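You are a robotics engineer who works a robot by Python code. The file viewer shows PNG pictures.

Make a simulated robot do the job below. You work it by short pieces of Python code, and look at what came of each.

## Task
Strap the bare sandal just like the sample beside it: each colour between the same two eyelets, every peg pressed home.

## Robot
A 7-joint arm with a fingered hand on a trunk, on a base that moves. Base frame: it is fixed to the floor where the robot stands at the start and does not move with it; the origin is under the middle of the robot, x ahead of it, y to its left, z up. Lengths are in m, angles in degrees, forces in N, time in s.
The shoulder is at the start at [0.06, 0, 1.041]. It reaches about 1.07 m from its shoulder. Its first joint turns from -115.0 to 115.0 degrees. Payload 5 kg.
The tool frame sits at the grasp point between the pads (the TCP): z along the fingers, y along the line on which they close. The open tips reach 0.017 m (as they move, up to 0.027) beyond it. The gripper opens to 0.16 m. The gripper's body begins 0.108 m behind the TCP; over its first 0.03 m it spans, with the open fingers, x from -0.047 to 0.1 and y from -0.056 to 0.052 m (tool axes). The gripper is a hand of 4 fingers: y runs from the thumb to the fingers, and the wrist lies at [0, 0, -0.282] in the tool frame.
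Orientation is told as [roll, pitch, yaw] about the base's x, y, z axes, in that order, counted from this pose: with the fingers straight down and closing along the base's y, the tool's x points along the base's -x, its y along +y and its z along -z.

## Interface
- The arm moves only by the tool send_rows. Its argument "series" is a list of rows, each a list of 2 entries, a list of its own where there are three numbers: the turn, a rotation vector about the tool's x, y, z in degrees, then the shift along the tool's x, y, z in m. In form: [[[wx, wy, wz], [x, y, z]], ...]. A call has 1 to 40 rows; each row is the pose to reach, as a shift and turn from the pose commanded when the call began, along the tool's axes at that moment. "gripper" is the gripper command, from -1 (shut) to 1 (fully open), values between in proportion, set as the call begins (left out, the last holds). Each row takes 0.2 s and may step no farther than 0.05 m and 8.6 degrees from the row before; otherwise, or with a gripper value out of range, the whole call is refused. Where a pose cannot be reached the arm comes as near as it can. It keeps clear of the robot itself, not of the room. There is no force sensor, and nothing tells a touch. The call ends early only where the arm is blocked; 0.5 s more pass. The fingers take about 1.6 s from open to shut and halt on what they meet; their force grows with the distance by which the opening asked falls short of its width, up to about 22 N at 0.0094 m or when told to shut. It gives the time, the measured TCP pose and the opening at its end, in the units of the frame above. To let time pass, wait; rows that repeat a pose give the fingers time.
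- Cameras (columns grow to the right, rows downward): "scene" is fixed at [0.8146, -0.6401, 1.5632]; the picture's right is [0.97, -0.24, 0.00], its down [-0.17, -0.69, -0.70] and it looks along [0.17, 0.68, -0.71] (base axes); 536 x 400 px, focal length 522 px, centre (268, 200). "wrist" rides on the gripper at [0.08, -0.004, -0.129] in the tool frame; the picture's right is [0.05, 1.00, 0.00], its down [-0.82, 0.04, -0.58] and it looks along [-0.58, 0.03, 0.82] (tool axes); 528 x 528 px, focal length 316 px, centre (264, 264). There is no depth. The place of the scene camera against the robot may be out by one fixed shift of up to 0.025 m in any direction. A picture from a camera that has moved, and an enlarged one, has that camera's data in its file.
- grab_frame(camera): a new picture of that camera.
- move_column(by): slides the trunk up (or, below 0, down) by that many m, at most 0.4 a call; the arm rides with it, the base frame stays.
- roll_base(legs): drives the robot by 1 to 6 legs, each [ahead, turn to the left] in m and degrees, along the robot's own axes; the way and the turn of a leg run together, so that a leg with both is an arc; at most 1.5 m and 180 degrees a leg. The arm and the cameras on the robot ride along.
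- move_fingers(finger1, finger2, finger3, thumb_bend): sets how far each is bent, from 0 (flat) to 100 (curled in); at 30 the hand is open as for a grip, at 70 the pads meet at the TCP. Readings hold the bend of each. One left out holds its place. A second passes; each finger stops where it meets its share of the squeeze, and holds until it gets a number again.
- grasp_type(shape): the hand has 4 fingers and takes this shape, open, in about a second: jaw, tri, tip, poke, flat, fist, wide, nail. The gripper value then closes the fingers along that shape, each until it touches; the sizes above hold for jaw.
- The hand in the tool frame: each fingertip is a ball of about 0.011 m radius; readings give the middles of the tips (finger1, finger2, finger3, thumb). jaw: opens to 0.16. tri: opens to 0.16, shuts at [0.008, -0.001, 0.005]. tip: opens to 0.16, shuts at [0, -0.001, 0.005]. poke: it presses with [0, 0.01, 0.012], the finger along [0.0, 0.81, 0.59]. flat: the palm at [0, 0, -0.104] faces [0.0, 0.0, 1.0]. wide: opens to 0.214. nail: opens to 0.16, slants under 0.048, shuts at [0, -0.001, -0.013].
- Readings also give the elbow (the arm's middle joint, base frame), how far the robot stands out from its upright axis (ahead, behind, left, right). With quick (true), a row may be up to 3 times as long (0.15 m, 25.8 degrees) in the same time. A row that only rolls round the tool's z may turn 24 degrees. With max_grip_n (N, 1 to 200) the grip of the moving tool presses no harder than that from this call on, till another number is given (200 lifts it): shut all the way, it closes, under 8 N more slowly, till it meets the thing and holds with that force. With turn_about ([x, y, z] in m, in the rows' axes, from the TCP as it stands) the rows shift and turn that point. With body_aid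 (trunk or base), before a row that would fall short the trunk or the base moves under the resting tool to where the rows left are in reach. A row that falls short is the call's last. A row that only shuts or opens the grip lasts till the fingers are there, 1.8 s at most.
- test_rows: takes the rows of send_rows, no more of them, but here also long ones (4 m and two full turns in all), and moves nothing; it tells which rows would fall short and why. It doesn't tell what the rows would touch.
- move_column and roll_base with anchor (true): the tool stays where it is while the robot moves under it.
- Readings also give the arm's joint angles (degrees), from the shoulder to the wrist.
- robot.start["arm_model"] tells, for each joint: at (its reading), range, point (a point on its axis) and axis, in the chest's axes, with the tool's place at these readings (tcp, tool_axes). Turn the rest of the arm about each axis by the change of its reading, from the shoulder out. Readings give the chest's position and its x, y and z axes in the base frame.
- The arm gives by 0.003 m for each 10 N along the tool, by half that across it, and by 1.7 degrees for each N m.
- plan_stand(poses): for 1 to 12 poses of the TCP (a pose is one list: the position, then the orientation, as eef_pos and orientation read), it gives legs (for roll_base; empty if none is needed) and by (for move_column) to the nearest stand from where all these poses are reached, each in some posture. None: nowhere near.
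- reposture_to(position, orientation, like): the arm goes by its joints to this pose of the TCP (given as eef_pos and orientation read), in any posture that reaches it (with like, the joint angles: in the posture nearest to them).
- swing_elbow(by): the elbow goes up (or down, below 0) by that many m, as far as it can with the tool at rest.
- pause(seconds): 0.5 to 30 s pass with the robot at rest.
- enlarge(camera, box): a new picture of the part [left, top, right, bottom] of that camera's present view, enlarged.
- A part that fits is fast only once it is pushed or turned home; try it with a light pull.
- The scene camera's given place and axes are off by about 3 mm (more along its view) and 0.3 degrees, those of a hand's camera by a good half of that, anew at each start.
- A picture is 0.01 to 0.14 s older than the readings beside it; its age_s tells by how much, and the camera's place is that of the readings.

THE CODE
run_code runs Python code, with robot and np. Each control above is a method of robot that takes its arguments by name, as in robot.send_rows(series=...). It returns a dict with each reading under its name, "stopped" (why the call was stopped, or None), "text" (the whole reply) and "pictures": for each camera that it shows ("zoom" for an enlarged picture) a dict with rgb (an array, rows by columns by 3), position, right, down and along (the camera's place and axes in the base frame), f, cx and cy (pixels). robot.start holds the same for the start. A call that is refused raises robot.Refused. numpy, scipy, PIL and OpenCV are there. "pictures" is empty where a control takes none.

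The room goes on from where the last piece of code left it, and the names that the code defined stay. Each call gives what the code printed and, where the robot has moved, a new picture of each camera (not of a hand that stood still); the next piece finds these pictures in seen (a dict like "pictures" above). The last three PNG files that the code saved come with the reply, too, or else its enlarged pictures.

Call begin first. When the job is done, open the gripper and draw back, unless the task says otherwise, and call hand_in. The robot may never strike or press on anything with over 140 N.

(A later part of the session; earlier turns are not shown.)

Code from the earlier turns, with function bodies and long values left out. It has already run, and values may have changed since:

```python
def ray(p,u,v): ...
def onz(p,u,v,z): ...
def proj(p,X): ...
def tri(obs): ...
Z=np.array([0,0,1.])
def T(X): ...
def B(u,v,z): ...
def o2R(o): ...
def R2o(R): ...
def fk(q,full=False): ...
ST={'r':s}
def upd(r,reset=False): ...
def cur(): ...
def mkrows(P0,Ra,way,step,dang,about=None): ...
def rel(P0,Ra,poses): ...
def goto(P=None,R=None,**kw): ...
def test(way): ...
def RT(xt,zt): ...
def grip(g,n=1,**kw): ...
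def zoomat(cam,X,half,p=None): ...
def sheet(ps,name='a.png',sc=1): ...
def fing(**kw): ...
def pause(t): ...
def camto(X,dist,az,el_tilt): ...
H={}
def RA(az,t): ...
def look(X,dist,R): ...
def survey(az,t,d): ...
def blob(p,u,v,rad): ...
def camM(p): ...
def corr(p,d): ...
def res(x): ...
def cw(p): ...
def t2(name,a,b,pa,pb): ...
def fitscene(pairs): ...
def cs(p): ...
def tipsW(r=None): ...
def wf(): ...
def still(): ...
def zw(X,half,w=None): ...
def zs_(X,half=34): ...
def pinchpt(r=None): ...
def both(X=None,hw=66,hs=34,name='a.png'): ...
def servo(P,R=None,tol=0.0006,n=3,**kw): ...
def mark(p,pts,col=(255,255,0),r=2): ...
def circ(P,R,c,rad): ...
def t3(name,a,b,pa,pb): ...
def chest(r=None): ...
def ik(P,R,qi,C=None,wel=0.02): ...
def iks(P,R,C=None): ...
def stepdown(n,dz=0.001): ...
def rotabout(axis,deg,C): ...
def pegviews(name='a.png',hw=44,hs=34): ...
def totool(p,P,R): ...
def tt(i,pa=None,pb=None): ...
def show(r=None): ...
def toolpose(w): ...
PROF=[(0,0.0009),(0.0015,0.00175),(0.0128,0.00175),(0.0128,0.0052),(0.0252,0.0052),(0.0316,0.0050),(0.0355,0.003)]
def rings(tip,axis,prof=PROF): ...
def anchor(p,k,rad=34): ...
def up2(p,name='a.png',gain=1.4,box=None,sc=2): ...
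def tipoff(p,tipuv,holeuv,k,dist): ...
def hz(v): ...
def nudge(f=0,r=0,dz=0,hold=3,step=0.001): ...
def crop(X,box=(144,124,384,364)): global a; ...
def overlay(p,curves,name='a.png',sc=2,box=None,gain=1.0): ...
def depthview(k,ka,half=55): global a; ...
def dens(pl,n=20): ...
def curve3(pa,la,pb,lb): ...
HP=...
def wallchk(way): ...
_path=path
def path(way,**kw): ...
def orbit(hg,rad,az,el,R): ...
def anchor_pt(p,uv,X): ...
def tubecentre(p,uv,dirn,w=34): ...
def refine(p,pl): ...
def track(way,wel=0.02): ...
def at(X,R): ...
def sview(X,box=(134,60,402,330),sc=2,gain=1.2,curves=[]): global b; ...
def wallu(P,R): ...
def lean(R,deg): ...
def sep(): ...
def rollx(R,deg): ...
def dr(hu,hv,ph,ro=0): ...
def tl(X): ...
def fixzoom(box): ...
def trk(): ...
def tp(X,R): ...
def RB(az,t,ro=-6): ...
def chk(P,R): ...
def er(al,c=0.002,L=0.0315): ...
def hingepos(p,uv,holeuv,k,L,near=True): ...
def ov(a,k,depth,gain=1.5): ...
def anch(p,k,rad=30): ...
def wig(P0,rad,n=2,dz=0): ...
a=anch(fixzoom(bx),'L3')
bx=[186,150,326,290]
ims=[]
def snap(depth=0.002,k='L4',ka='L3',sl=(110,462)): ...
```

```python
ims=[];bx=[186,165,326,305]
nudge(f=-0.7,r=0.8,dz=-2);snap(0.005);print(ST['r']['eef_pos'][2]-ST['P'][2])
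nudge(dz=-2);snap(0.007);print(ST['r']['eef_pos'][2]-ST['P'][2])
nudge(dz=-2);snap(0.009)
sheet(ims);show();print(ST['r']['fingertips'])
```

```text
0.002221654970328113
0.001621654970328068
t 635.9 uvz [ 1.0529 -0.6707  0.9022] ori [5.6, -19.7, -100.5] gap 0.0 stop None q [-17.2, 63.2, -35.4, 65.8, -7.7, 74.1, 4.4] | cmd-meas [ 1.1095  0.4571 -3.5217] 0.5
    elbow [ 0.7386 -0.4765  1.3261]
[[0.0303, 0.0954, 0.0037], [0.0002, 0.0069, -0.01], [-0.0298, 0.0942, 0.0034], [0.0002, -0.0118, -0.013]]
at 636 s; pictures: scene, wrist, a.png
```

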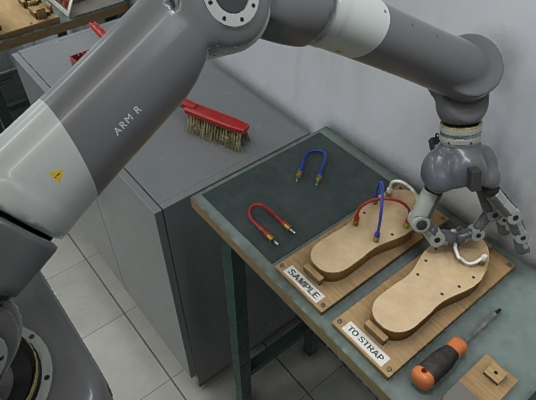

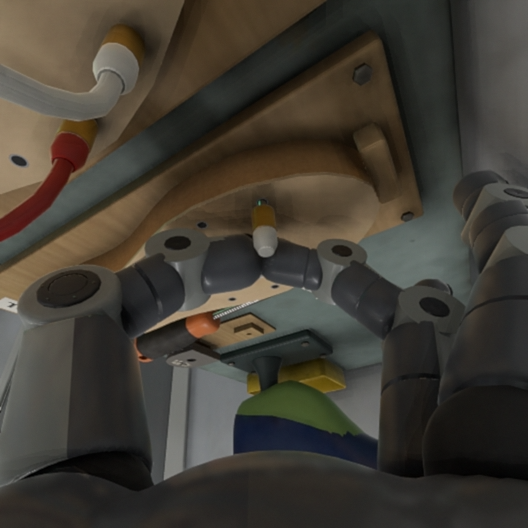

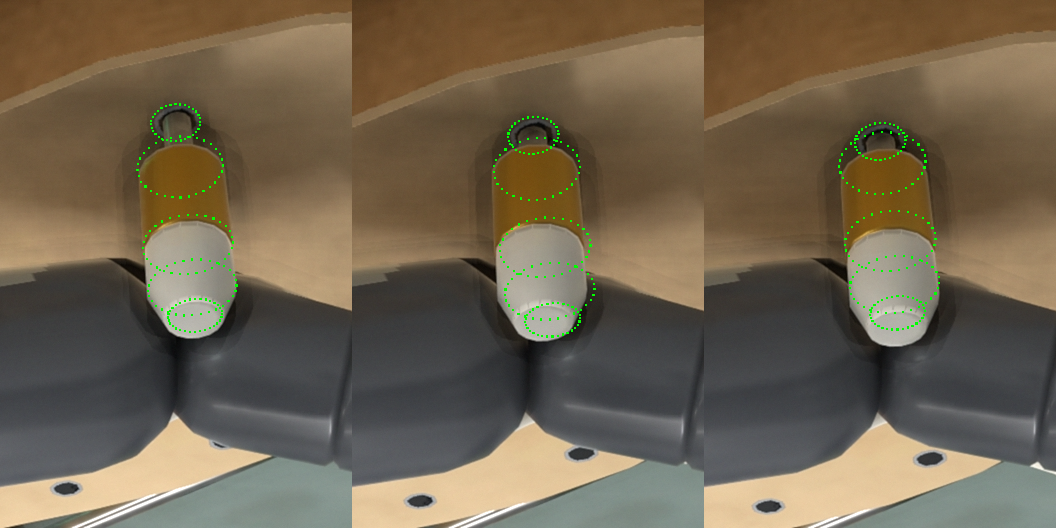

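```python
ims=[];bx=[186,165,326,305]
for d in (0.009,0.011,0.0128):
    nudge(dz=-2);snap(d);print(ST['r']['eef_pos'][2],round((ST['r']['eef_pos'][2]-ST['P'][2])*1000,1))
sheet(ims);show();print(ST['r']['fingertips'])
```

```text
0.8999 3.2
0.899 4.3
0.8973 4.6
t 639.2 uvz [ 1.0535 -0.6691  0.8973] ori [5.7, -19.6, -100.5] gap 0.0 stop None q [-17.1, 63.6, -35.2, 65.6, -7.5, 73.7, 4.7] | cmd-meas [ 0.4955 -1.1313 -4.6217] 0.5
    elbow [ 0.7353 -0.477   1.3225]
[[0.0303, 0.0954, 0.0037], [0.0004, 0.0071, -0.0117], [-0.0298, 0.0942, 0.0034], [0.0002, -0.0118, -0.013]]
at 639 s; pictures: scene, wrist, a.png
```

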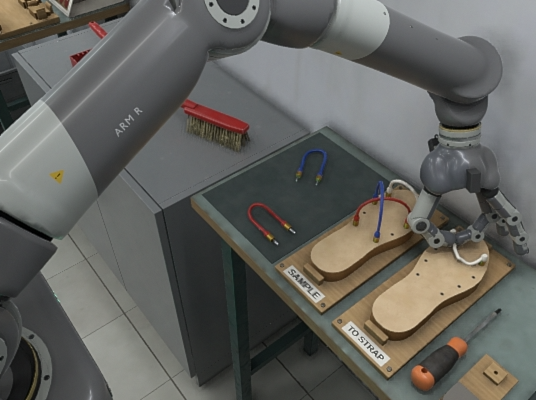

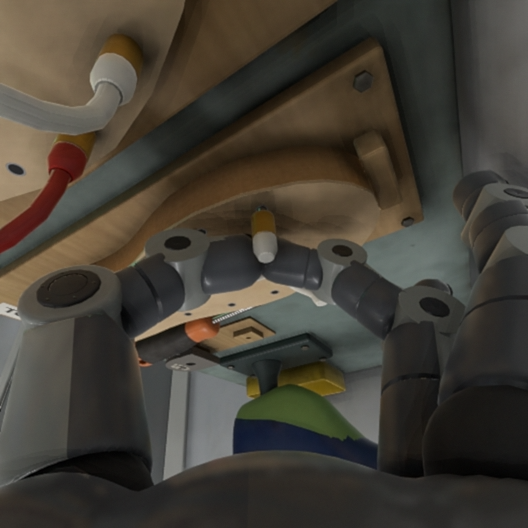

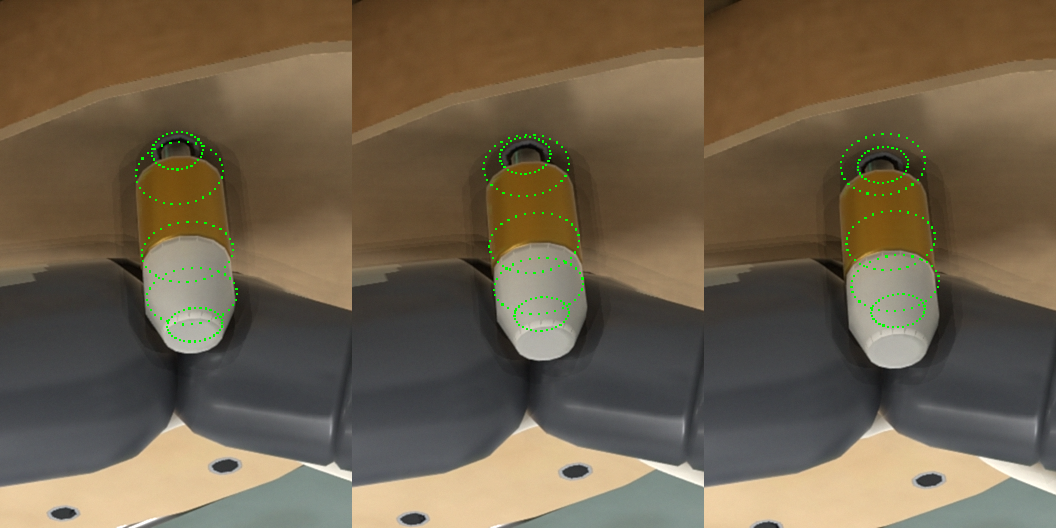

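```python
nudge(dz=8,step=0.002)
grip(-0.82,6)
nudge(f=-4,dz=4,step=0.002)
nudge(f=-2,dz=30,step=0.005)
path([(B(1.055,-0.665,0.975),RB(55,0,0))],hold=2)
a,b=both(H['L4']+B(0,-0.015,0.02),80,34,'a.png')
```

```text
grip -0.82 gap 0.015 bend [14.0, 71.0, 1.0, 57.0] tips [[0.0305, 0.1114, -0.0035], [0.0003, 0.0179, -0.0125], [-0.0304, 0.1246, -0.0146], [-0.0003, -0.0197, -0.0141]] None
Traceback (most recent call last):
  File "code145", line 5, in <module>
    path([(B(1.055,-0.665,0.975),RB(55,0,0))],hold=2)
    ~~~~^^^^^^^^^^^^^^^^^^^^^^^^^^^^^^^^^^^^^^^^^^^^^
  File "code67", line 12, in path
    if m>1.166 and m>wallu(ST['P'],ST['R'])+0.0005: raise Exception('wall %.4f'%m)
                                                    ^^^^^^^^^^^^^^^^^^^^^^^^^^^^^^
Exception: wall 1.1826
at 647 s; pictures: scene, wrist
```

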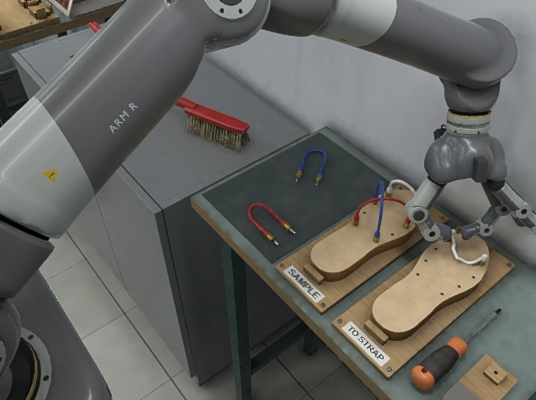

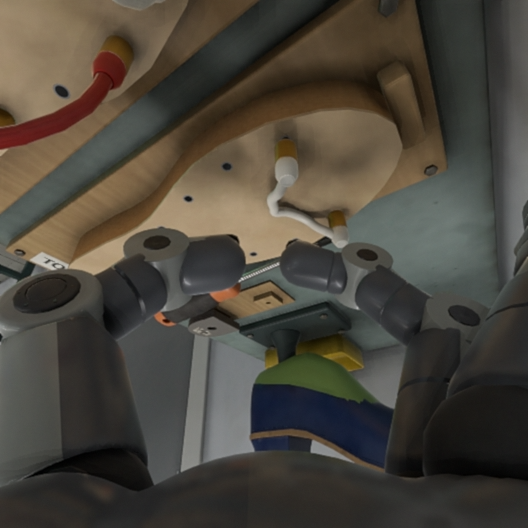

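```python
show();print(ST['r']['bend'],T(tipsW()[0]))
path([(ST['P']+B(-0.02,0,0.02),ST['R'])],step=0.01,quiet=True)
way=[(B(1.02,-0.675,0.985),RB(25,0,0))]
path(way,hold=2);print(ST['r']['bend'])
a,b=both(H['L4']+B(0,-0.025,0.015),80,34,'a.png')
```

```text
t 646.8 uvz [ 1.0355 -0.6743  0.928 ] ori [2.5, -20.6, -101.7] gap 0.0152 stop None q [-16.4, 61.3, -35.8, 65.3, -10.3, 81.0, 1.7] | cmd-meas [15.2135 -0.9538  6.6783] 4.12
    elbow [ 0.7342 -0.4844  1.3352]
[7.0, 72.0, 1.0, 57.0] [ 1.1498 -0.7166  0.9322]
t 649.9 uvz [ 1.0179 -0.6726  0.9847] ori [-0.3, 0.0, -130.8] gap 0.0152 stop None q [-12.1, 47.0, -35.7, 80.0, 8.5, 73.7, 16.3] | cmd-meas [ 2.0649 -2.4101  0.3   ] 0.42
    elbow [ 0.6888 -0.52    1.4211]
[1.0, 72.0, 1.0, 57.0]
at 650 s; pictures: scene, wrist, a.png
```

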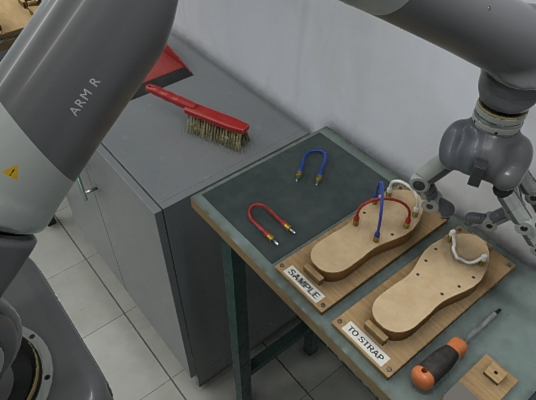

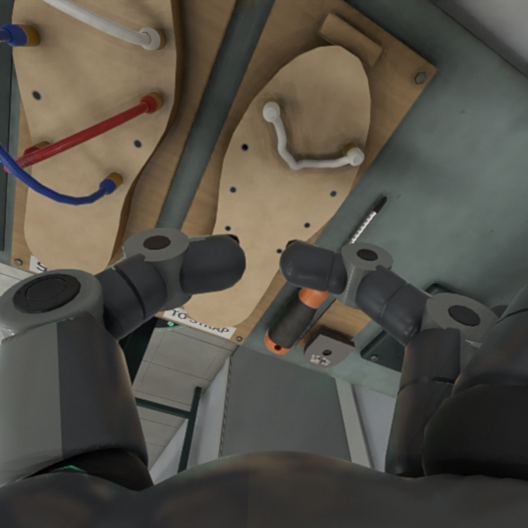

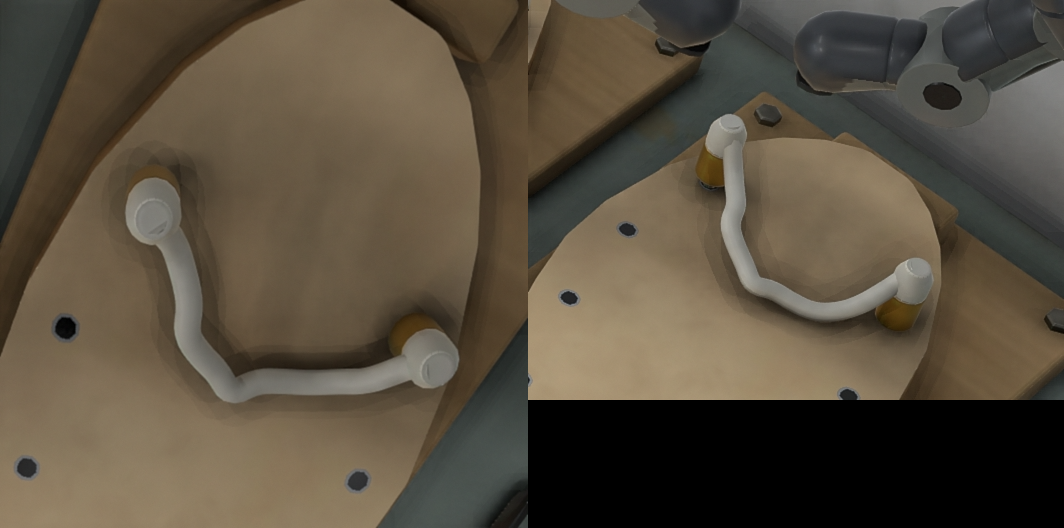

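```python
def wallu(P,R):
    pts=list(HP)+[np.array([0.03+0.011,0.125,-0.014]),np.array([-0.041,0.125,-0.014])]
    return max(T(P+R@h)[0] for h in pts)
def path(way,**kw):
    ps=mkrows(ST['P'],ST['R'],way,0.01,3);m=max(wallu(*p) for p in ps)
    if m>1.154 and m>wallu(ST['P'],ST['R'])+0.0005: raise Exception('wall %.4f'%m)
    return _path(way,**kw)
top=t3('topB',a,b,(153,215),(730,124));topA=t3('topA',a,b,(435,368),(917,268))
for k,pa,pb in (('L3',(65,328),(627,229)),('R3',(357,481),(848,395))): t3(k,a,b,pa,pb);print(T(H[k]))
ST['r']=robot.grasp_type(shape='tip');grip(-1,10,max_grip_n=22)
t=np.array(ST['r']['fingertips']);GO=(t[1]+t[3])/2;print(GO,sep())
Rq=RB(20,15,0);X=H['L4']+Z*0.0285
print(wallu(*at(X+Z*0.01,Rq)))
path([at(X+Z*0.05,Rq),at(X+Z*0.020,Rq)],step=0.01,hold=2)
a,b=both(X,60,30,'a.png')
```

```text
topB [ 1.0618 -0.6542  0.9154] [0.8481 0.8481]
topA [ 1.0629 -0.7159  0.9113] [0.5117 0.5117]
L3 [ 1.0305 -0.6505  0.8895] [0.7631 0.7631]
[ 1.0306 -0.65    0.889 ]
R3 [ 1.031  -0.7242  0.8898] [0.5999 0.5999]
[ 1.0312 -0.7238  0.889 ]
grip -1 gap 0.0001 bend [19.0, 72.0, 19.0, 71.0] tips [[0.0295, 0.1043, 0.0001], [0.0004, 0.0055, 0.0056], [-0.0301, 0.1047, 0.0016], [-0.0003, -0.0115, 0.0024]] None
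[ 0.0001 -0.003   0.004 ] 17.3
1.1407038935217553
t 660.3 uvz [ 1.0605 -0.6544  0.9418] ori [-0.1, 14.9, -135.6] gap 0.0001 stop None q [-8.8, 46.5, -29.4, 87.2, 28.8, 52.0, 16.8] | cmd-meas [ 2.1664 -2.4095 -0.4644] 0.16
    elbow [ 0.6909 -0.5315  1.4209]
at 660 s; pictures: scene, wrist, a.png
```

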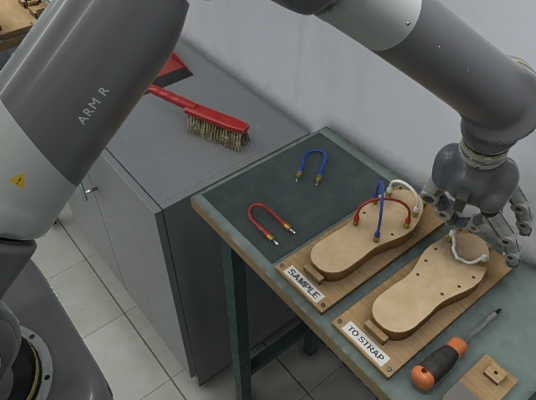

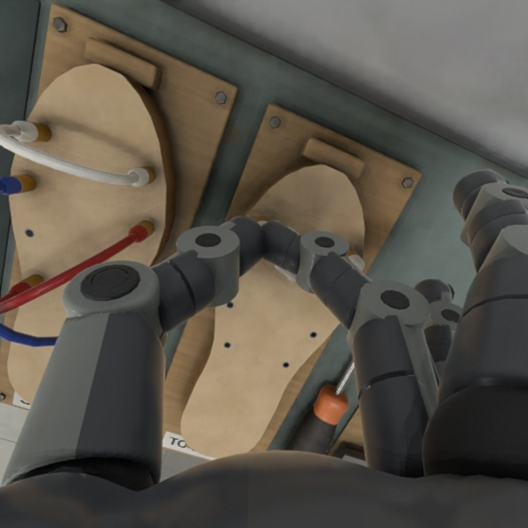

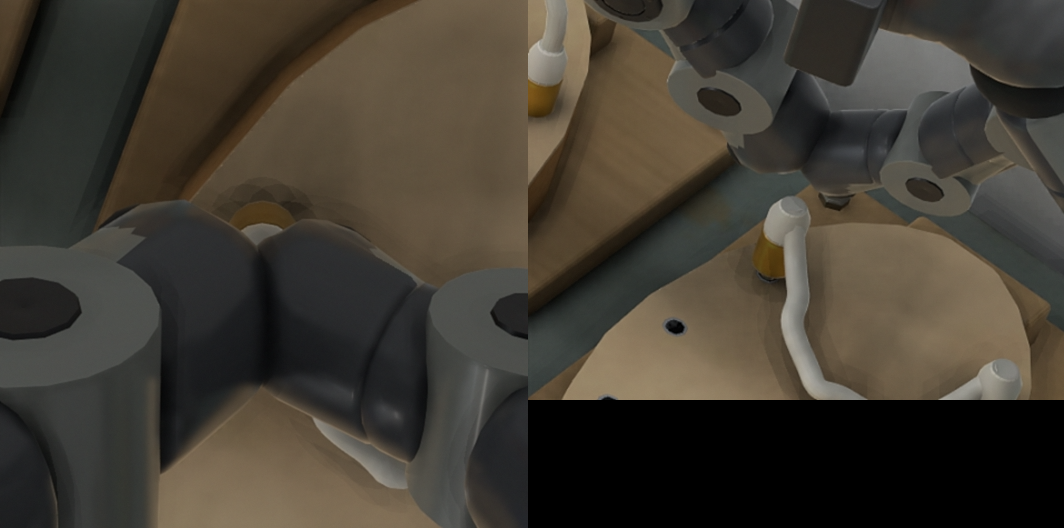

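```python
g=t3('groove',a,b,(264,315),(829,135));print(T(pinchpt()),T(top))
e=H['L4']-(g+pinchpt())/2;e[2]=0;print(T(e)*1000)
goto(ST['P']+e-Z*0.008,step=0.002,hold=2)
ims=[]
def sv(X,half=18): return zs_(X,half)['rgb'][:,88:440]
stepdown(3,0.002);ims.append(sv(H['L4']+Z*0.016))
stepdown(2,0.002);ims.append(sv(H['L4']+Z*0.016))
stepdown(2,0.002);ims.append(sv(H['L4']+Z*0.016))
sheet(ims)
```

```text
groove [ 1.0632 -0.6542  0.9417] [0.7188 0.7188]
[ 1.0605 -0.6512  0.938 ] [ 1.0618 -0.6542  0.9154]
[ 0.8113 -0.8976  0.    ]
t 661.7 uvz [ 1.0604 -0.655   0.9335] ori [-0.2, 14.9, -135.6] gap 0.0001 stop None q [-8.4, 47.3, -28.9, 87.1, 29.5, 51.3, 16.5] | cmd-meas [ 3.1356 -2.7196 -0.1644] 0.22
    elbow [ 0.6904 -0.5362  1.4184]
[ 1.0635 -0.6577  0.9313] [ 1.0628 -0.6554  0.9318] 0.5 [-0.1, 14.9, -135.6] [[0.4, 5.5, 5.6], [-0.3, -11.5, 2.4]]
[ 1.0635 -0.6577  0.9293] [ 1.0621 -0.6564  0.9296] 0.3 [-0.1, 14.9, -135.6] [[0.4, 5.5, 5.6], [-0.3, -11.5, 2.4]]
[ 1.0635 -0.6577  0.9273] [ 1.0623 -0.6565  0.9289] 1.6 [-0.1, 15.0, -135.6] [[0.2, 5.3, 5.4], [0.3, -10.6, 4.3]]
[ 1.0635 -0.6577  0.9253] [ 1.0618 -0.6571  0.9297] 4.4 [-0.1, 15.1, -135.6] [[0.2, 5.3, 5.4], [0.3, -10.6, 4.3]]
[ 1.0635 -0.6577  0.9233] [ 1.0622 -0.6572  0.9295] 6.2 [-0.2, 15.1, -135.6] [[0.2, 5.3, 5.4], [0.3, -10.6, 4.3]]
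[ 1.0635 -0.6577  0.9213] [ 1.0617 -0.657   0.9284] 7.1 [-0.1, 15.2, -135.5] [[0.2, 5.3, 5.4], [0.3, -10.6, 4.3]]
[ 1.0635 -0.6577  0.9193] [ 1.0622 -0.6576  0.9268] 7.5 [-0.1, 15.2, -135.5] [[0.2, 5.3, 5.4], [0.3, -10.6, 4.3]]
at 667 s; pictures: scene, wrist, a.png
```

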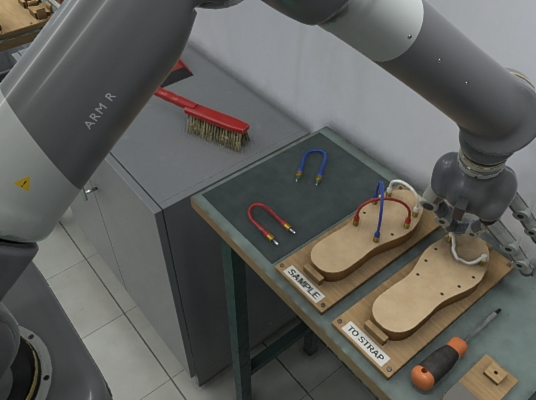

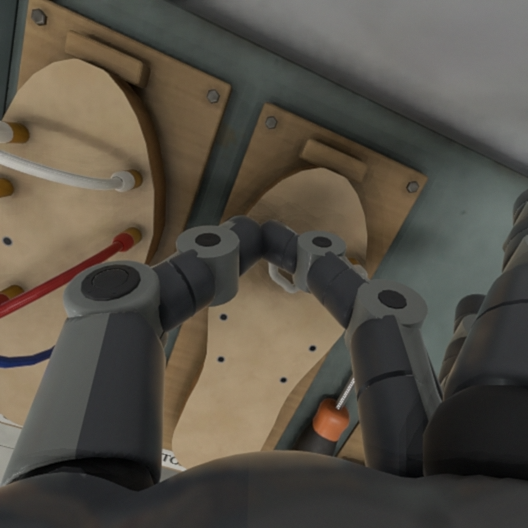

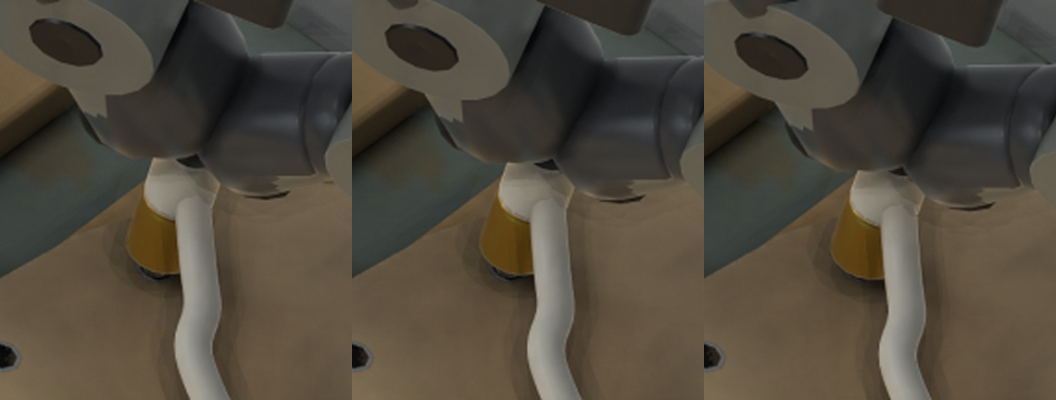

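```python
ims=[]
for i in range(3):
    stepdown(2,0.0012);ims.append(sv(H['L4']+Z*0.016))
sheet(ims)
```

```text
[ 1.0635 -0.6577  0.9181] [ 1.0625 -0.6576  0.9242] 6.1 [-0.1, 15.1, -135.5] [[0.2, 5.3, 5.4], [0.3, -10.6, 4.3]]
[ 1.0635 -0.6577  0.9169] [ 1.0624 -0.6559  0.9233] 6.4 [-0.1, 15.1, -135.5] [[0.2, 5.3, 5.4], [0.3, -10.6, 4.3]]
[ 1.0635 -0.6577  0.9157] [ 1.0636 -0.6572  0.9223] 6.6 [-0.1, 15.2, -135.5] [[0.2, 5.3, 5.4], [0.3, -10.6, 4.3]]
[ 1.0635 -0.6577  0.9145] [ 1.0641 -0.6572  0.922 ] 7.5 [-0.1, 15.2, -135.5] [[0.2, 5.3, 5.4], [0.3, -10.6, 4.3]]
[ 1.0635 -0.6577  0.9133] [ 1.0641 -0.6572  0.9219] 8.6 [-0.1, 15.2, -135.5] [[0.2, 5.3, 5.4], [0.3, -10.6, 4.3]]
[ 1.0635 -0.6577  0.9121] [ 1.0633 -0.6565  0.9221] 10.0 [0.1, 15.3, -135.4] [[0.2, 5.3, 5.4], [0.3, -10.6, 4.3]]
at 671 s; pictures: scene, wrist, a.png
```

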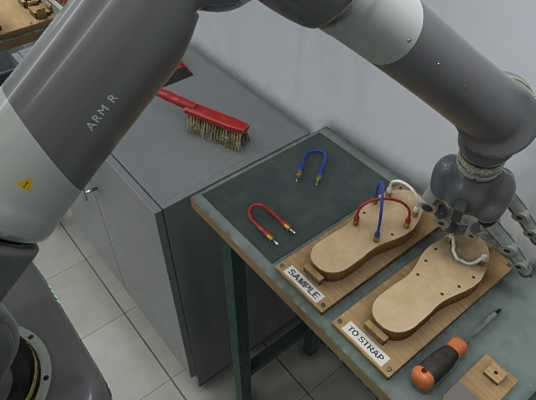

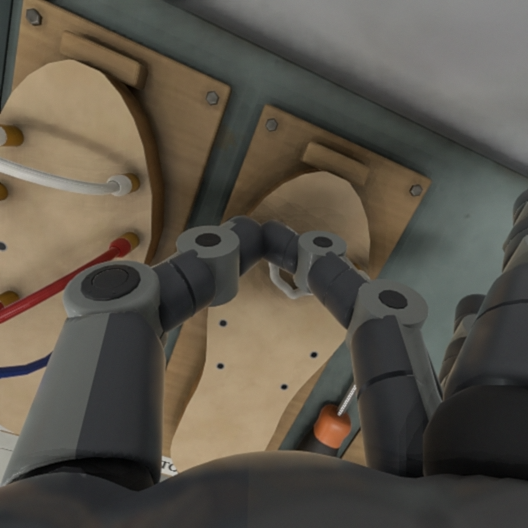

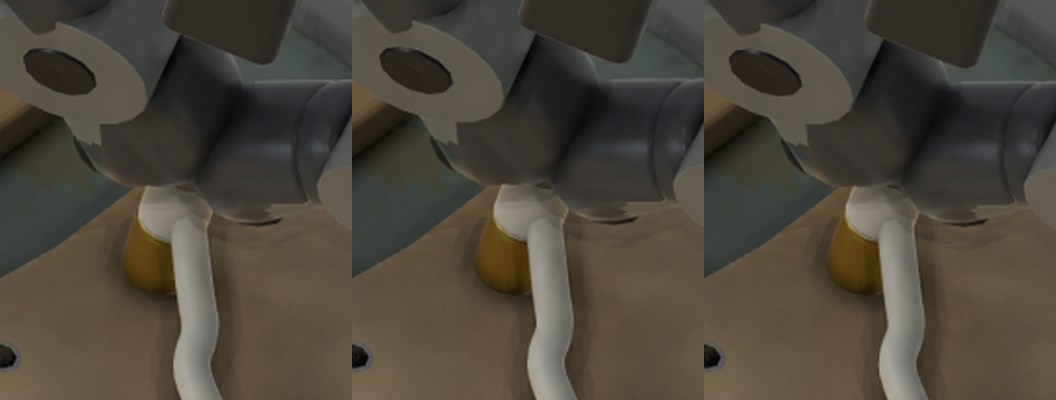

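```python
Pp=ST['P'].copy();Rpress=ST['R'].copy()
PRESSOFF=Pp-H['L4'];print(T(PRESSOFF))
goto(Pp+Z*0.03,step=0.005,quiet=True)
PA=H['R4']+PRESSOFF
path([(PA+Z*0.03,Rpress),(PA+Z*0.016,Rpress)],step=0.008,hold=2)
a,b=both(H['R4']+Z*0.02,60,30,'b.png')
stepdown(8,0.002)
goto(ST['P']+Z*0.03,step=0.005,quiet=True)
path([(B(1.0,-0.69,0.985),RB(20,0,0))],hold=2)
a,b=both(H['L4']+B(0,-0.03,0.01),70,30,'a.png')
```

```text
[ 0.0008 -0.0041  0.0232]
t 675.5 uvz [ 1.0616 -0.7189  0.9286] ori [-0.1, 14.9, -135.6] gap 0.0001 stop None q [-2.0, 49.6, -28.7, 83.3, 29.4, 54.2, 10.7] | cmd-meas [ 2.3551 -0.6396 -0.4965] 0.16
    elbow [ 0.702  -0.5685  1.4065]
[ 1.0639 -0.7195  0.9261] [ 1.0623 -0.7187  0.9282] 2.1 [-0.1, 14.9, -135.6] [[0.0, 4.9, 7.1], [0.6, -10.9, 3.8]]
[ 1.0639 -0.7195  0.9241] [ 1.0631 -0.7192  0.9244] 0.3 [-0.1, 14.9, -135.6] [[0.2, 4.6, 6.6], [0.6, -10.9, 3.8]]
[ 1.0639 -0.7195  0.9221] [ 1.0634 -0.7184  0.9248] 2.7 [-0.1, 15.0, -135.6] [[0.2, 4.6, 6.6], [0.6, -10.9, 3.8]]
[ 1.0639 -0.7195  0.9201] [ 1.0631 -0.7186  0.9245] 4.4 [0.0, 15.0, -135.6] [[-0.4, 3.3, 5.5], [-0.3, -9.4, 2.4]]
[ 1.0639 -0.7195  0.9181] [ 1.0628 -0.7192  0.9234] 5.3 [0.1, 15.1, -135.6] [[-0.4, 3.3, 5.5], [-0.3, -9.4, 2.4]]
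[ 1.0639 -0.7195  0.9161] [ 1.0625 -0.7183  0.9231] 7.0 [0.1, 15.2, -135.6] [[-0.8, 4.9, 5.6], [-0.2, -10.7, 3.2]]
[ 1.0639 -0.7195  0.9141] [ 1.0639 -0.7193  0.9234] 9.3 [0.1, 15.2, -135.6] [[-0.8, 4.9, 5.6], [-0.2, -10.7, 3.2]]
[ 1.0639 -0.7195  0.9121] [ 1.0639 -0.7191  0.923 ] 10.9 [0.0, 15.4, -135.6] [[-0.8, 4.9, 5.6], [-0.2, -10.7, 3.2]]
t 686.5 uvz [ 1.0004 -0.6868  0.9858] ori [0.1, 0.2, -135.8] gap 0.0001 stop None q [-12.7, 45.0, -37.1, 84.1, 9.6, 71.2, 19.7] | cmd-meas [-0.3677 -3.2172 -0.8   ] 0.37
    elbow [ 0.6815 -0.5175  1.4299]
at 686 s; pictures: scene, wrist, b.png, a.png
```

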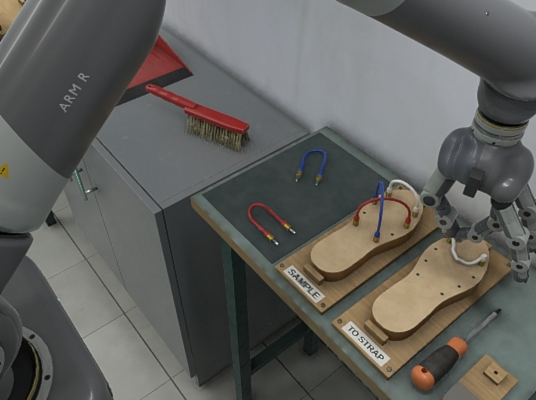

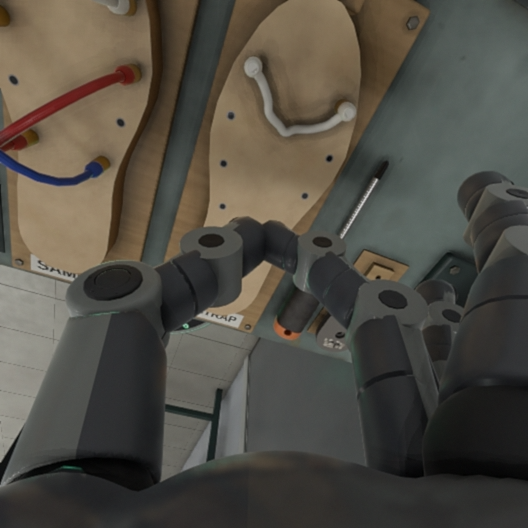

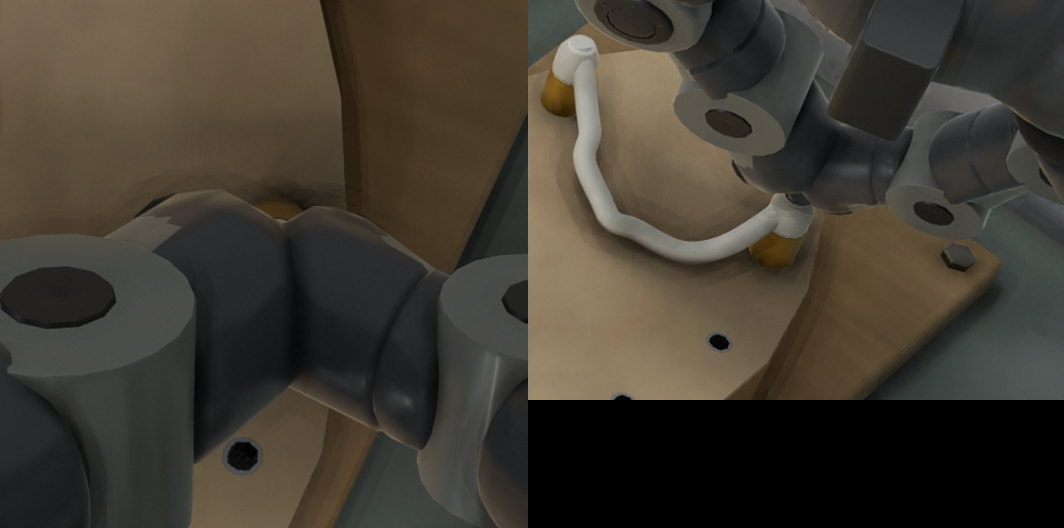

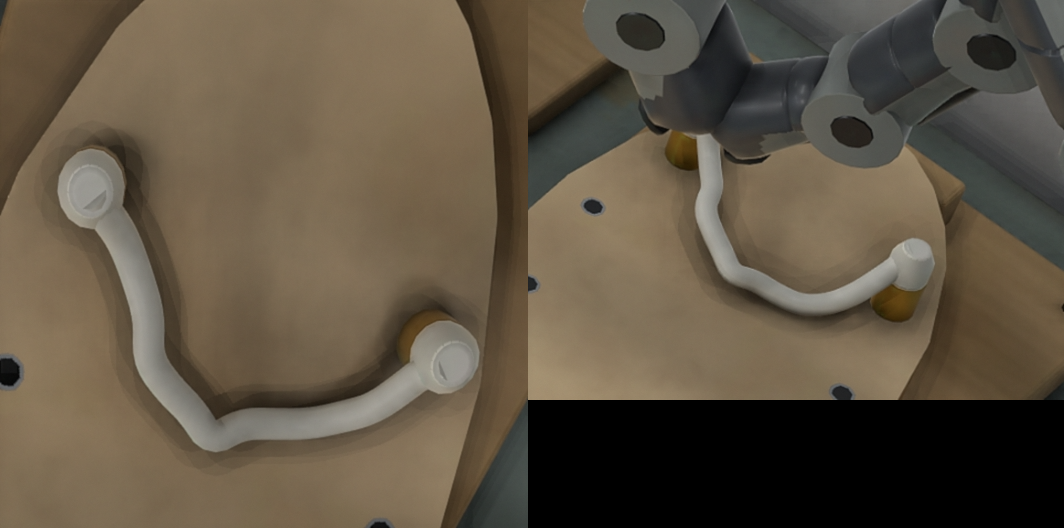

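```python
way=[(B(0.97,-0.67,1.06),RB(20,0,0)),(B(0.90,-0.55,1.06),RB(55,0,0)),(B(0.868,-0.45,1.04),RB(90,0,0))]
track(way)
path(way,dang=7,quiet=True)
ST['r']=robot.grasp_type(shape='nail');grip(-0.82,8,max_grip_n=5)
path([(B(0.868,-0.455,0.97),RB(90,0,0))],hold=2)
a,b=both(B(0.868,-0.41,0.86),90,38,'a.png')
```

```text
0.0 20.0 [ 11.3  34.9   0.   86.4 -19.   69.   39.6] 0.0
0.0 20.0 [ 10.7  30.2   0.   88.1 -20.2  72.5  39.1] 0.0
0.0 29.0 [  8.   27.2   0.   93.  -19.4  70.3  33.8] 0.0
0.0 37.0 [  5.2  24.4   0.   97.4 -18.8  68.3  28.5] 0.0
0.0 46.0 [  2.1  21.8   0.  101.4 -18.2  66.7  23.4] 0.0
0.0 55.0 [ -1.1  19.5   0.  104.8 -17.8  65.3  18.3] 0.0
0.0 64.0 [ -4.   19.    0.  106.4 -17.3  63.9  12.8] 0.0
0.0 72.0 [ -6.9  18.6   0.  107.8 -17.   62.7   7.4] 0.0
0.0 81.0 [ -9.9  18.5   0.  108.9 -16.6  61.6   2. ] 0.0
0.0 90.0 [-12.9  18.5   0.  109.7 -16.3  60.6  -3.4] 0.0
grip -0.82 gap 0.0141 bend [1.0, 72.0, 1.0, 57.0] tips [[0.0302, 0.1253, -0.015], [-0.0005, 0.0187, -0.0125], [-0.0298, 0.1246, -0.0147], [-0.0005, -0.0201, -0.0142]] None
t 696.1 uvz [ 0.8683 -0.4512  0.9717] ori [0.1, 0.1, -65.9] gap 0.014 stop None q [-32.2, 26.3, -23.4, 112.6, 1.6, 51.1, -13.0] | cmd-meas [-0.2721 -3.8087 -1.7   ] 0.42
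    elbow [ 0.5682 -0.4642  1.5105]
at 696 s; pictures: scene, wrist, a.png
```

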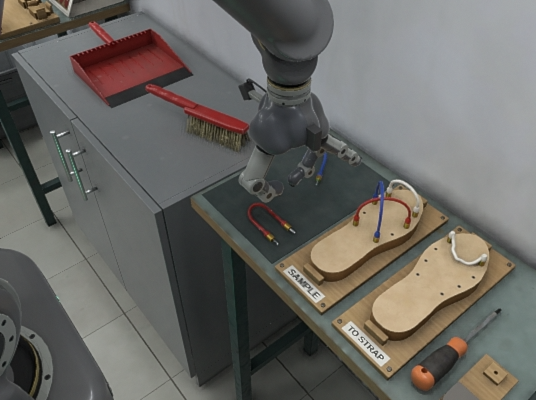

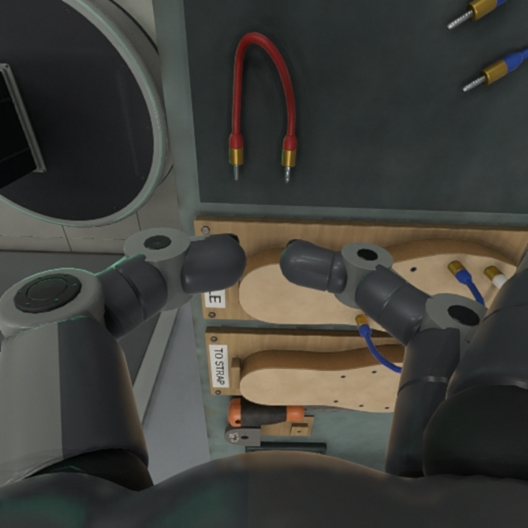

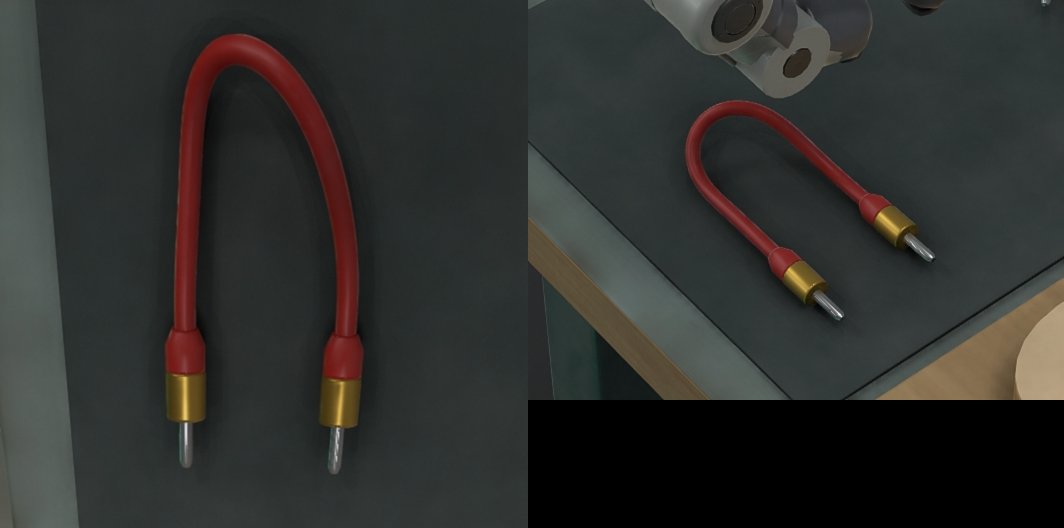

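```python
t1=t3('tip1',a,b,(186,466),(841,318));t2=t3('tip2',a,b,(334,472),(932,259))
b1=t3('boot1',a,b,(185,331),(775,253));b2=t3('boot2',a,b,(346,335),(866,199))
lb=[(x-528,y) for x,y in [(775,253),(745,226),(715,196),(696,168),(693,145),(705,120),(735,106),(765,113),(800,138),(835,171),(866,199)]]
cvR=curve3(a,[(185,310),(186,285),(187,250),(189,200),(191,150),(197,90),(215,55),(240,48),(275,70),(310,120),(335,190),(346,260),(347,300)],b,lb)
pts=np.vstack([b1,cvR,b2]);print(np.linalg.norm(np.diff(pts,axis=0),axis=1).sum())
```

```text
tip1 [ 0.8481 -0.4601  0.8593] [1.0956 1.0956]
tip2 [ 0.8882 -0.4597  0.8602] [1.0335 1.0335]
boot1 [ 0.848  -0.4251  0.8607] [1.2272 1.2272]
boot2 [ 0.8881 -0.4245  0.86  ] [0.9488 0.9488]
(185, 310) [ 0.8528 -0.4099  0.914 ] 0.06
(186, 285) [ 0.849  -0.416   0.8566] 0.0
(187, 250) [ 0.8491 -0.4083  0.8559] 0.04
(189, 200) [ 0.8527 -0.3927  0.9016] 0.09
(191, 150) [ 0.8525 -0.3851  0.8925] 0.05
(197, 90) [ 0.8528 -0.3757  0.8779] 0.02
(215, 55) [ 0.8558 -0.3697  0.8679] 0.05
(240, 48) [ 0.8603 -0.368   0.8376] 0.05
(275, 70) [ 0.8687 -0.3718  0.8194] 0.06
(310, 120) [ 0.8792 -0.3828  0.8002] 0.07
(335, 190) [ 0.8829 -0.3929  0.8677] 0.04
(346, 260) [ 0.8873 -0.4081  0.8599] 0.06
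(347, 300) [ 0.8887 -0.4174  0.8575] 0.01
0.38969463707507646
at 696 s; pictures: none, as the robot has not moved
```

```python
grip(-0.85,6);t=np.array(ST['r']['fingertips'])
GO=np.array([0,(t[1][1]+t[3][1])/2,-0.0040])
CP=B(0.8482,-0.4128,0.8547);Rp=RB(90,-8,-5.5)
path([at(CP+Z*0.06,Rp),at(CP+Z*0.016,Rp)],step=0.012,hold=2)
servo(*at(CP+Z*0.016,Rp))
a,b=both(CP+B(0.012,-0.005,0.005),90,40,'a.png')
```

```text
grip -0.85 gap 0.0122 bend [2.0, 72.0, 2.0, 58.0] tips [[0.0304, 0.1233, -0.0134], [-0.0009, 0.0171, -0.0115], [-0.0296, 0.1243, -0.0151], [0.0009, -0.0193, -0.0127]] None
t 700.4 uvz [ 0.8497 -0.4115  0.8689] ori [5.3, -7.8, -65.5] gap 0.0123 stop None q [-43.6, 37.4, -23.9, 116.6, 2.9, 31.4, 6.3] | cmd-meas [ 0.0216 -1.8418 -2.0384] 0.28
    elbow [ 0.5891 -0.3903  1.4653]
t 702.5 uvz [ 0.8504 -0.4146  0.8667] ori [5.3, -7.9, -65.5] gap 0.0123 stop None q [-42.9, 37.7, -23.6, 116.8, 3.1, 30.8, 6.0] | cmd-meas [ 0.0243 -3.163  -2.1537] 0.36
    elbow [ 0.5918 -0.391   1.4642]
at 703 s; pictures: scene, wrist, a.png
```

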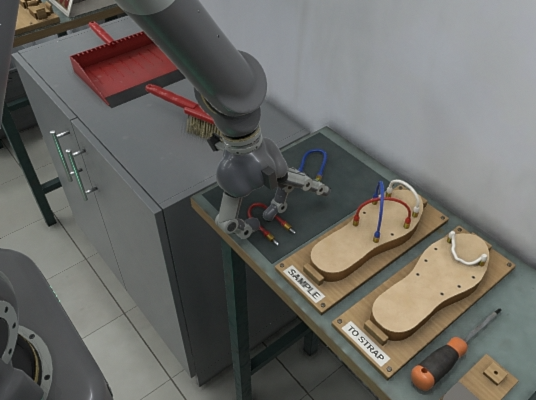

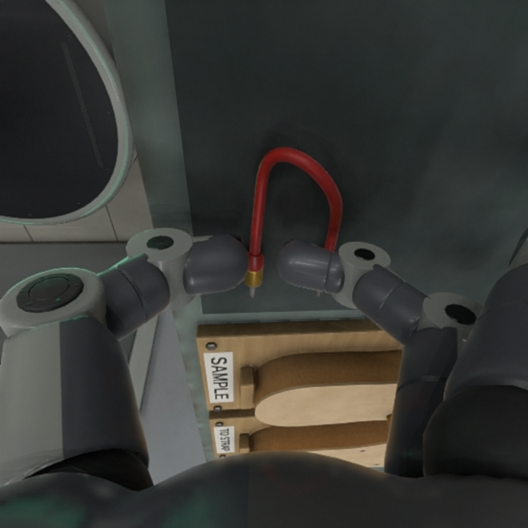

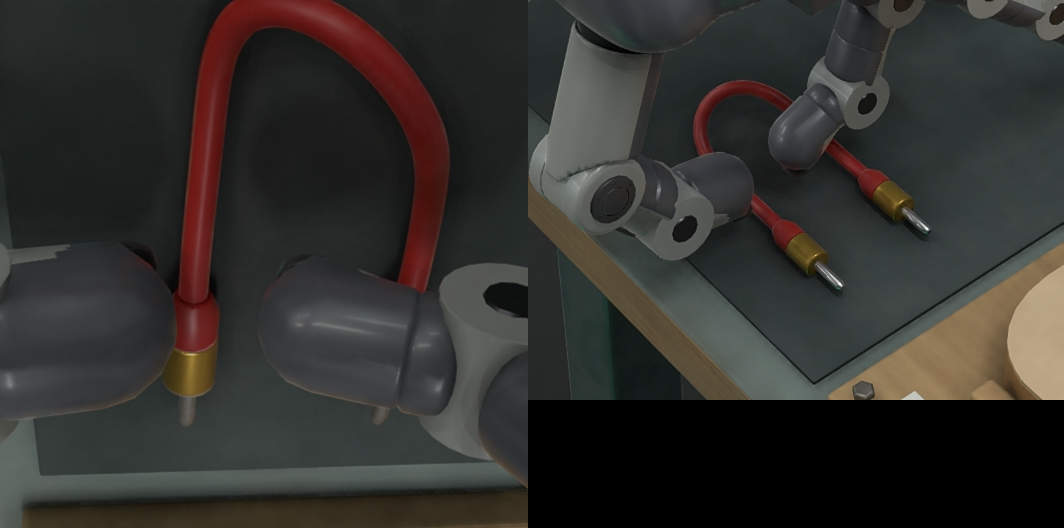

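```python
P,R=cur()
for n,p,z in (('boot',(196,301),0.8572),('c1',(198,260),0.8565),('c2',(203,200),0.856),('other',(414,290),0.8565)):
    print(n,tl(onz(a,*p,z)),T(onz(a,*p,z)))
print('nail mid',tl(P+R@GO), 'balls',tl(pinchpt()))
c=onz(a,198,260,0.8565);dy=(tl(c)[1]-tl(P+R@GO)[1]);dx=tl(onz(a,196,301,0.8572))[0]+11.5-tl(P+R@GO)[0];print(dx,dy)
nudge(f=dx,r=dy,dz=-6,step=0.002)
stepdown(4,0.002)
a,b=both(CP+B(0.012,-0.005,0.005),90,40,'a.png')
```

```text
boot [-13.9  -1.4   9.5] [ 0.849  -0.4285  0.8572]
c1 [-4.9 -1.5 10.2] [ 0.849  -0.4195  0.8565]
c2 [ 7.5 -1.2 10.7] [ 0.8492 -0.4071  0.856 ]
other [-12.2  38.9  10.2] [ 0.8894 -0.4268  0.8565]
nail mid [ 0.5 -1.5 -3.8] balls [  1.6  -2.2 -11.8]
-2.9000000000000004 0.0
[ 0.8505 -0.4207  0.8565] [ 0.8485 -0.4181  0.8583] 1.8 [5.3, -7.9, -65.5] [[-0.9, 17.1, -11.5], [0.9, -19.3, -12.7]]
[ 0.8505 -0.4207  0.8545] [ 0.8501 -0.418   0.8569] 2.4 [5.3, -7.9, -65.5] [[-0.9, 17.1, -11.5], [0.9, -19.3, -12.7]]
[ 0.8505 -0.4207  0.8525] [ 0.8492 -0.4187  0.854 ] 1.5 [5.3, -7.9, -65.5] [[-0.9, 17.1, -11.5], [0.9, -19.3, -12.7]]
[ 0.8505 -0.4207  0.8505] [ 0.8497 -0.4166  0.8534] 2.9 [5.3, -7.9, -65.5] [[-0.9, 17.1, -11.5], [0.9, -19.3, -12.7]]
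at 707 s; pictures: scene, wrist, a.png
```

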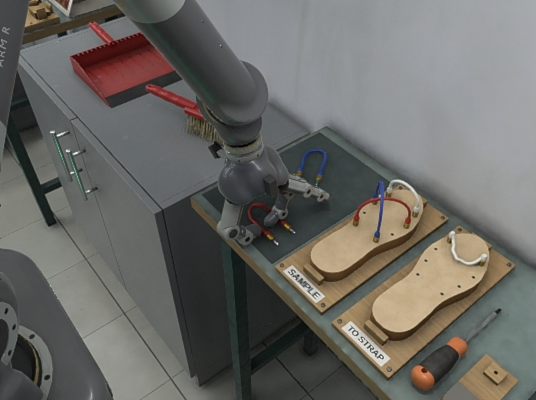

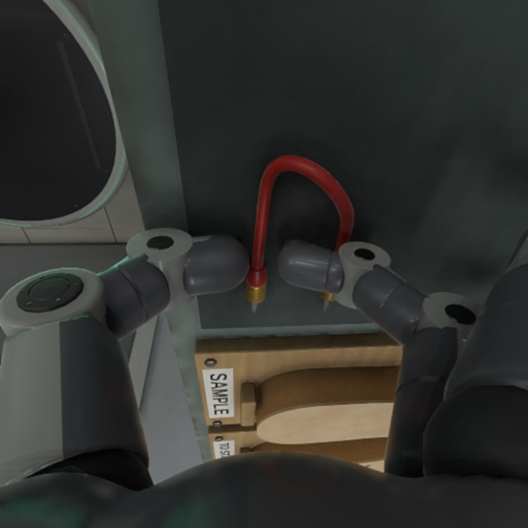

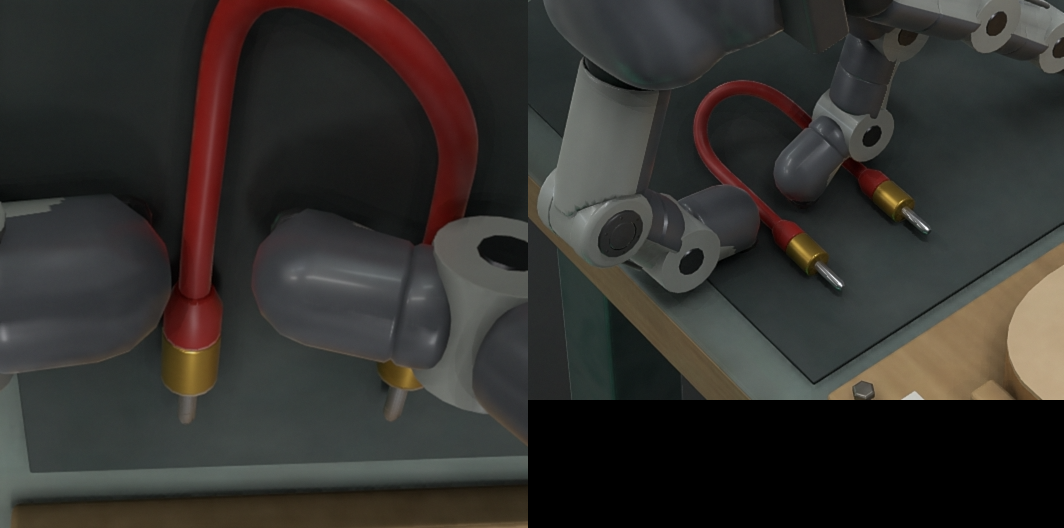

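```python
nudge(r=-1.5)
stepdown(3,0.001)
a0=zw(CP,60)
grip(-1,1,max_grip_n=5)
a1=zw(CP,60)
goto(ST['P']+Z*0.014,step=0.004,hold=2)
a2=zw(CP+Z*0.012,60);b=zs_(CP+B(0.015,0,0.01),40);sheet([a0,a1],'b.png');sheet([a2,b]);print(ST['r']['fingertips'])
```

```text
[ 0.849  -0.4207  0.8495] [ 0.8477 -0.4173  0.8519] 2.4 [5.3, -7.8, -65.6] [[-0.9, 17.1, -11.5], [-0.7, -17.7, -13.8]]
[ 0.849  -0.4207  0.8485] [ 0.8477 -0.4173  0.8518] 3.3 [5.2, -7.8, -65.4] [[-0.9, 17.1, -11.5], [-0.7, -17.7, -13.8]]
[ 0.849  -0.4207  0.8475] [ 0.8478 -0.4173  0.8517] 4.2 [5.2, -7.7, -65.5] [[-0.9, 17.1, -11.5], [-0.7, -17.7, -13.8]]
grip -1 gap 0.0 bend [3.0, 75.0, 2.0, 86.0] tips [[0.0307, 0.122, -0.0129], [0.0001, 0.0094, -0.011], [-0.029, 0.123, -0.0144], [-0.0001, -0.0132, -0.0148]] None
t 713.2 uvz [ 0.8465 -0.4193  0.8613] ori [5.4, -7.9, -65.5] gap 0.0 stop None q [-42.5, 37.8, -23.3, 117.6, 3.4, 29.6, 6.1] | cmd-meas [ 2.4671 -1.3782  0.2463] 0.28
    elbow [ 0.5951 -0.3943  1.462 ]
[[0.0298, 0.11, -0.0041], [-0.0003, 0.0092, -0.0108], [-0.0294, 0.1102, -0.0041], [-0.0002, -0.0131, -0.0144]]
at 713 s; pictures: scene, wrist, b.png, a.png
```

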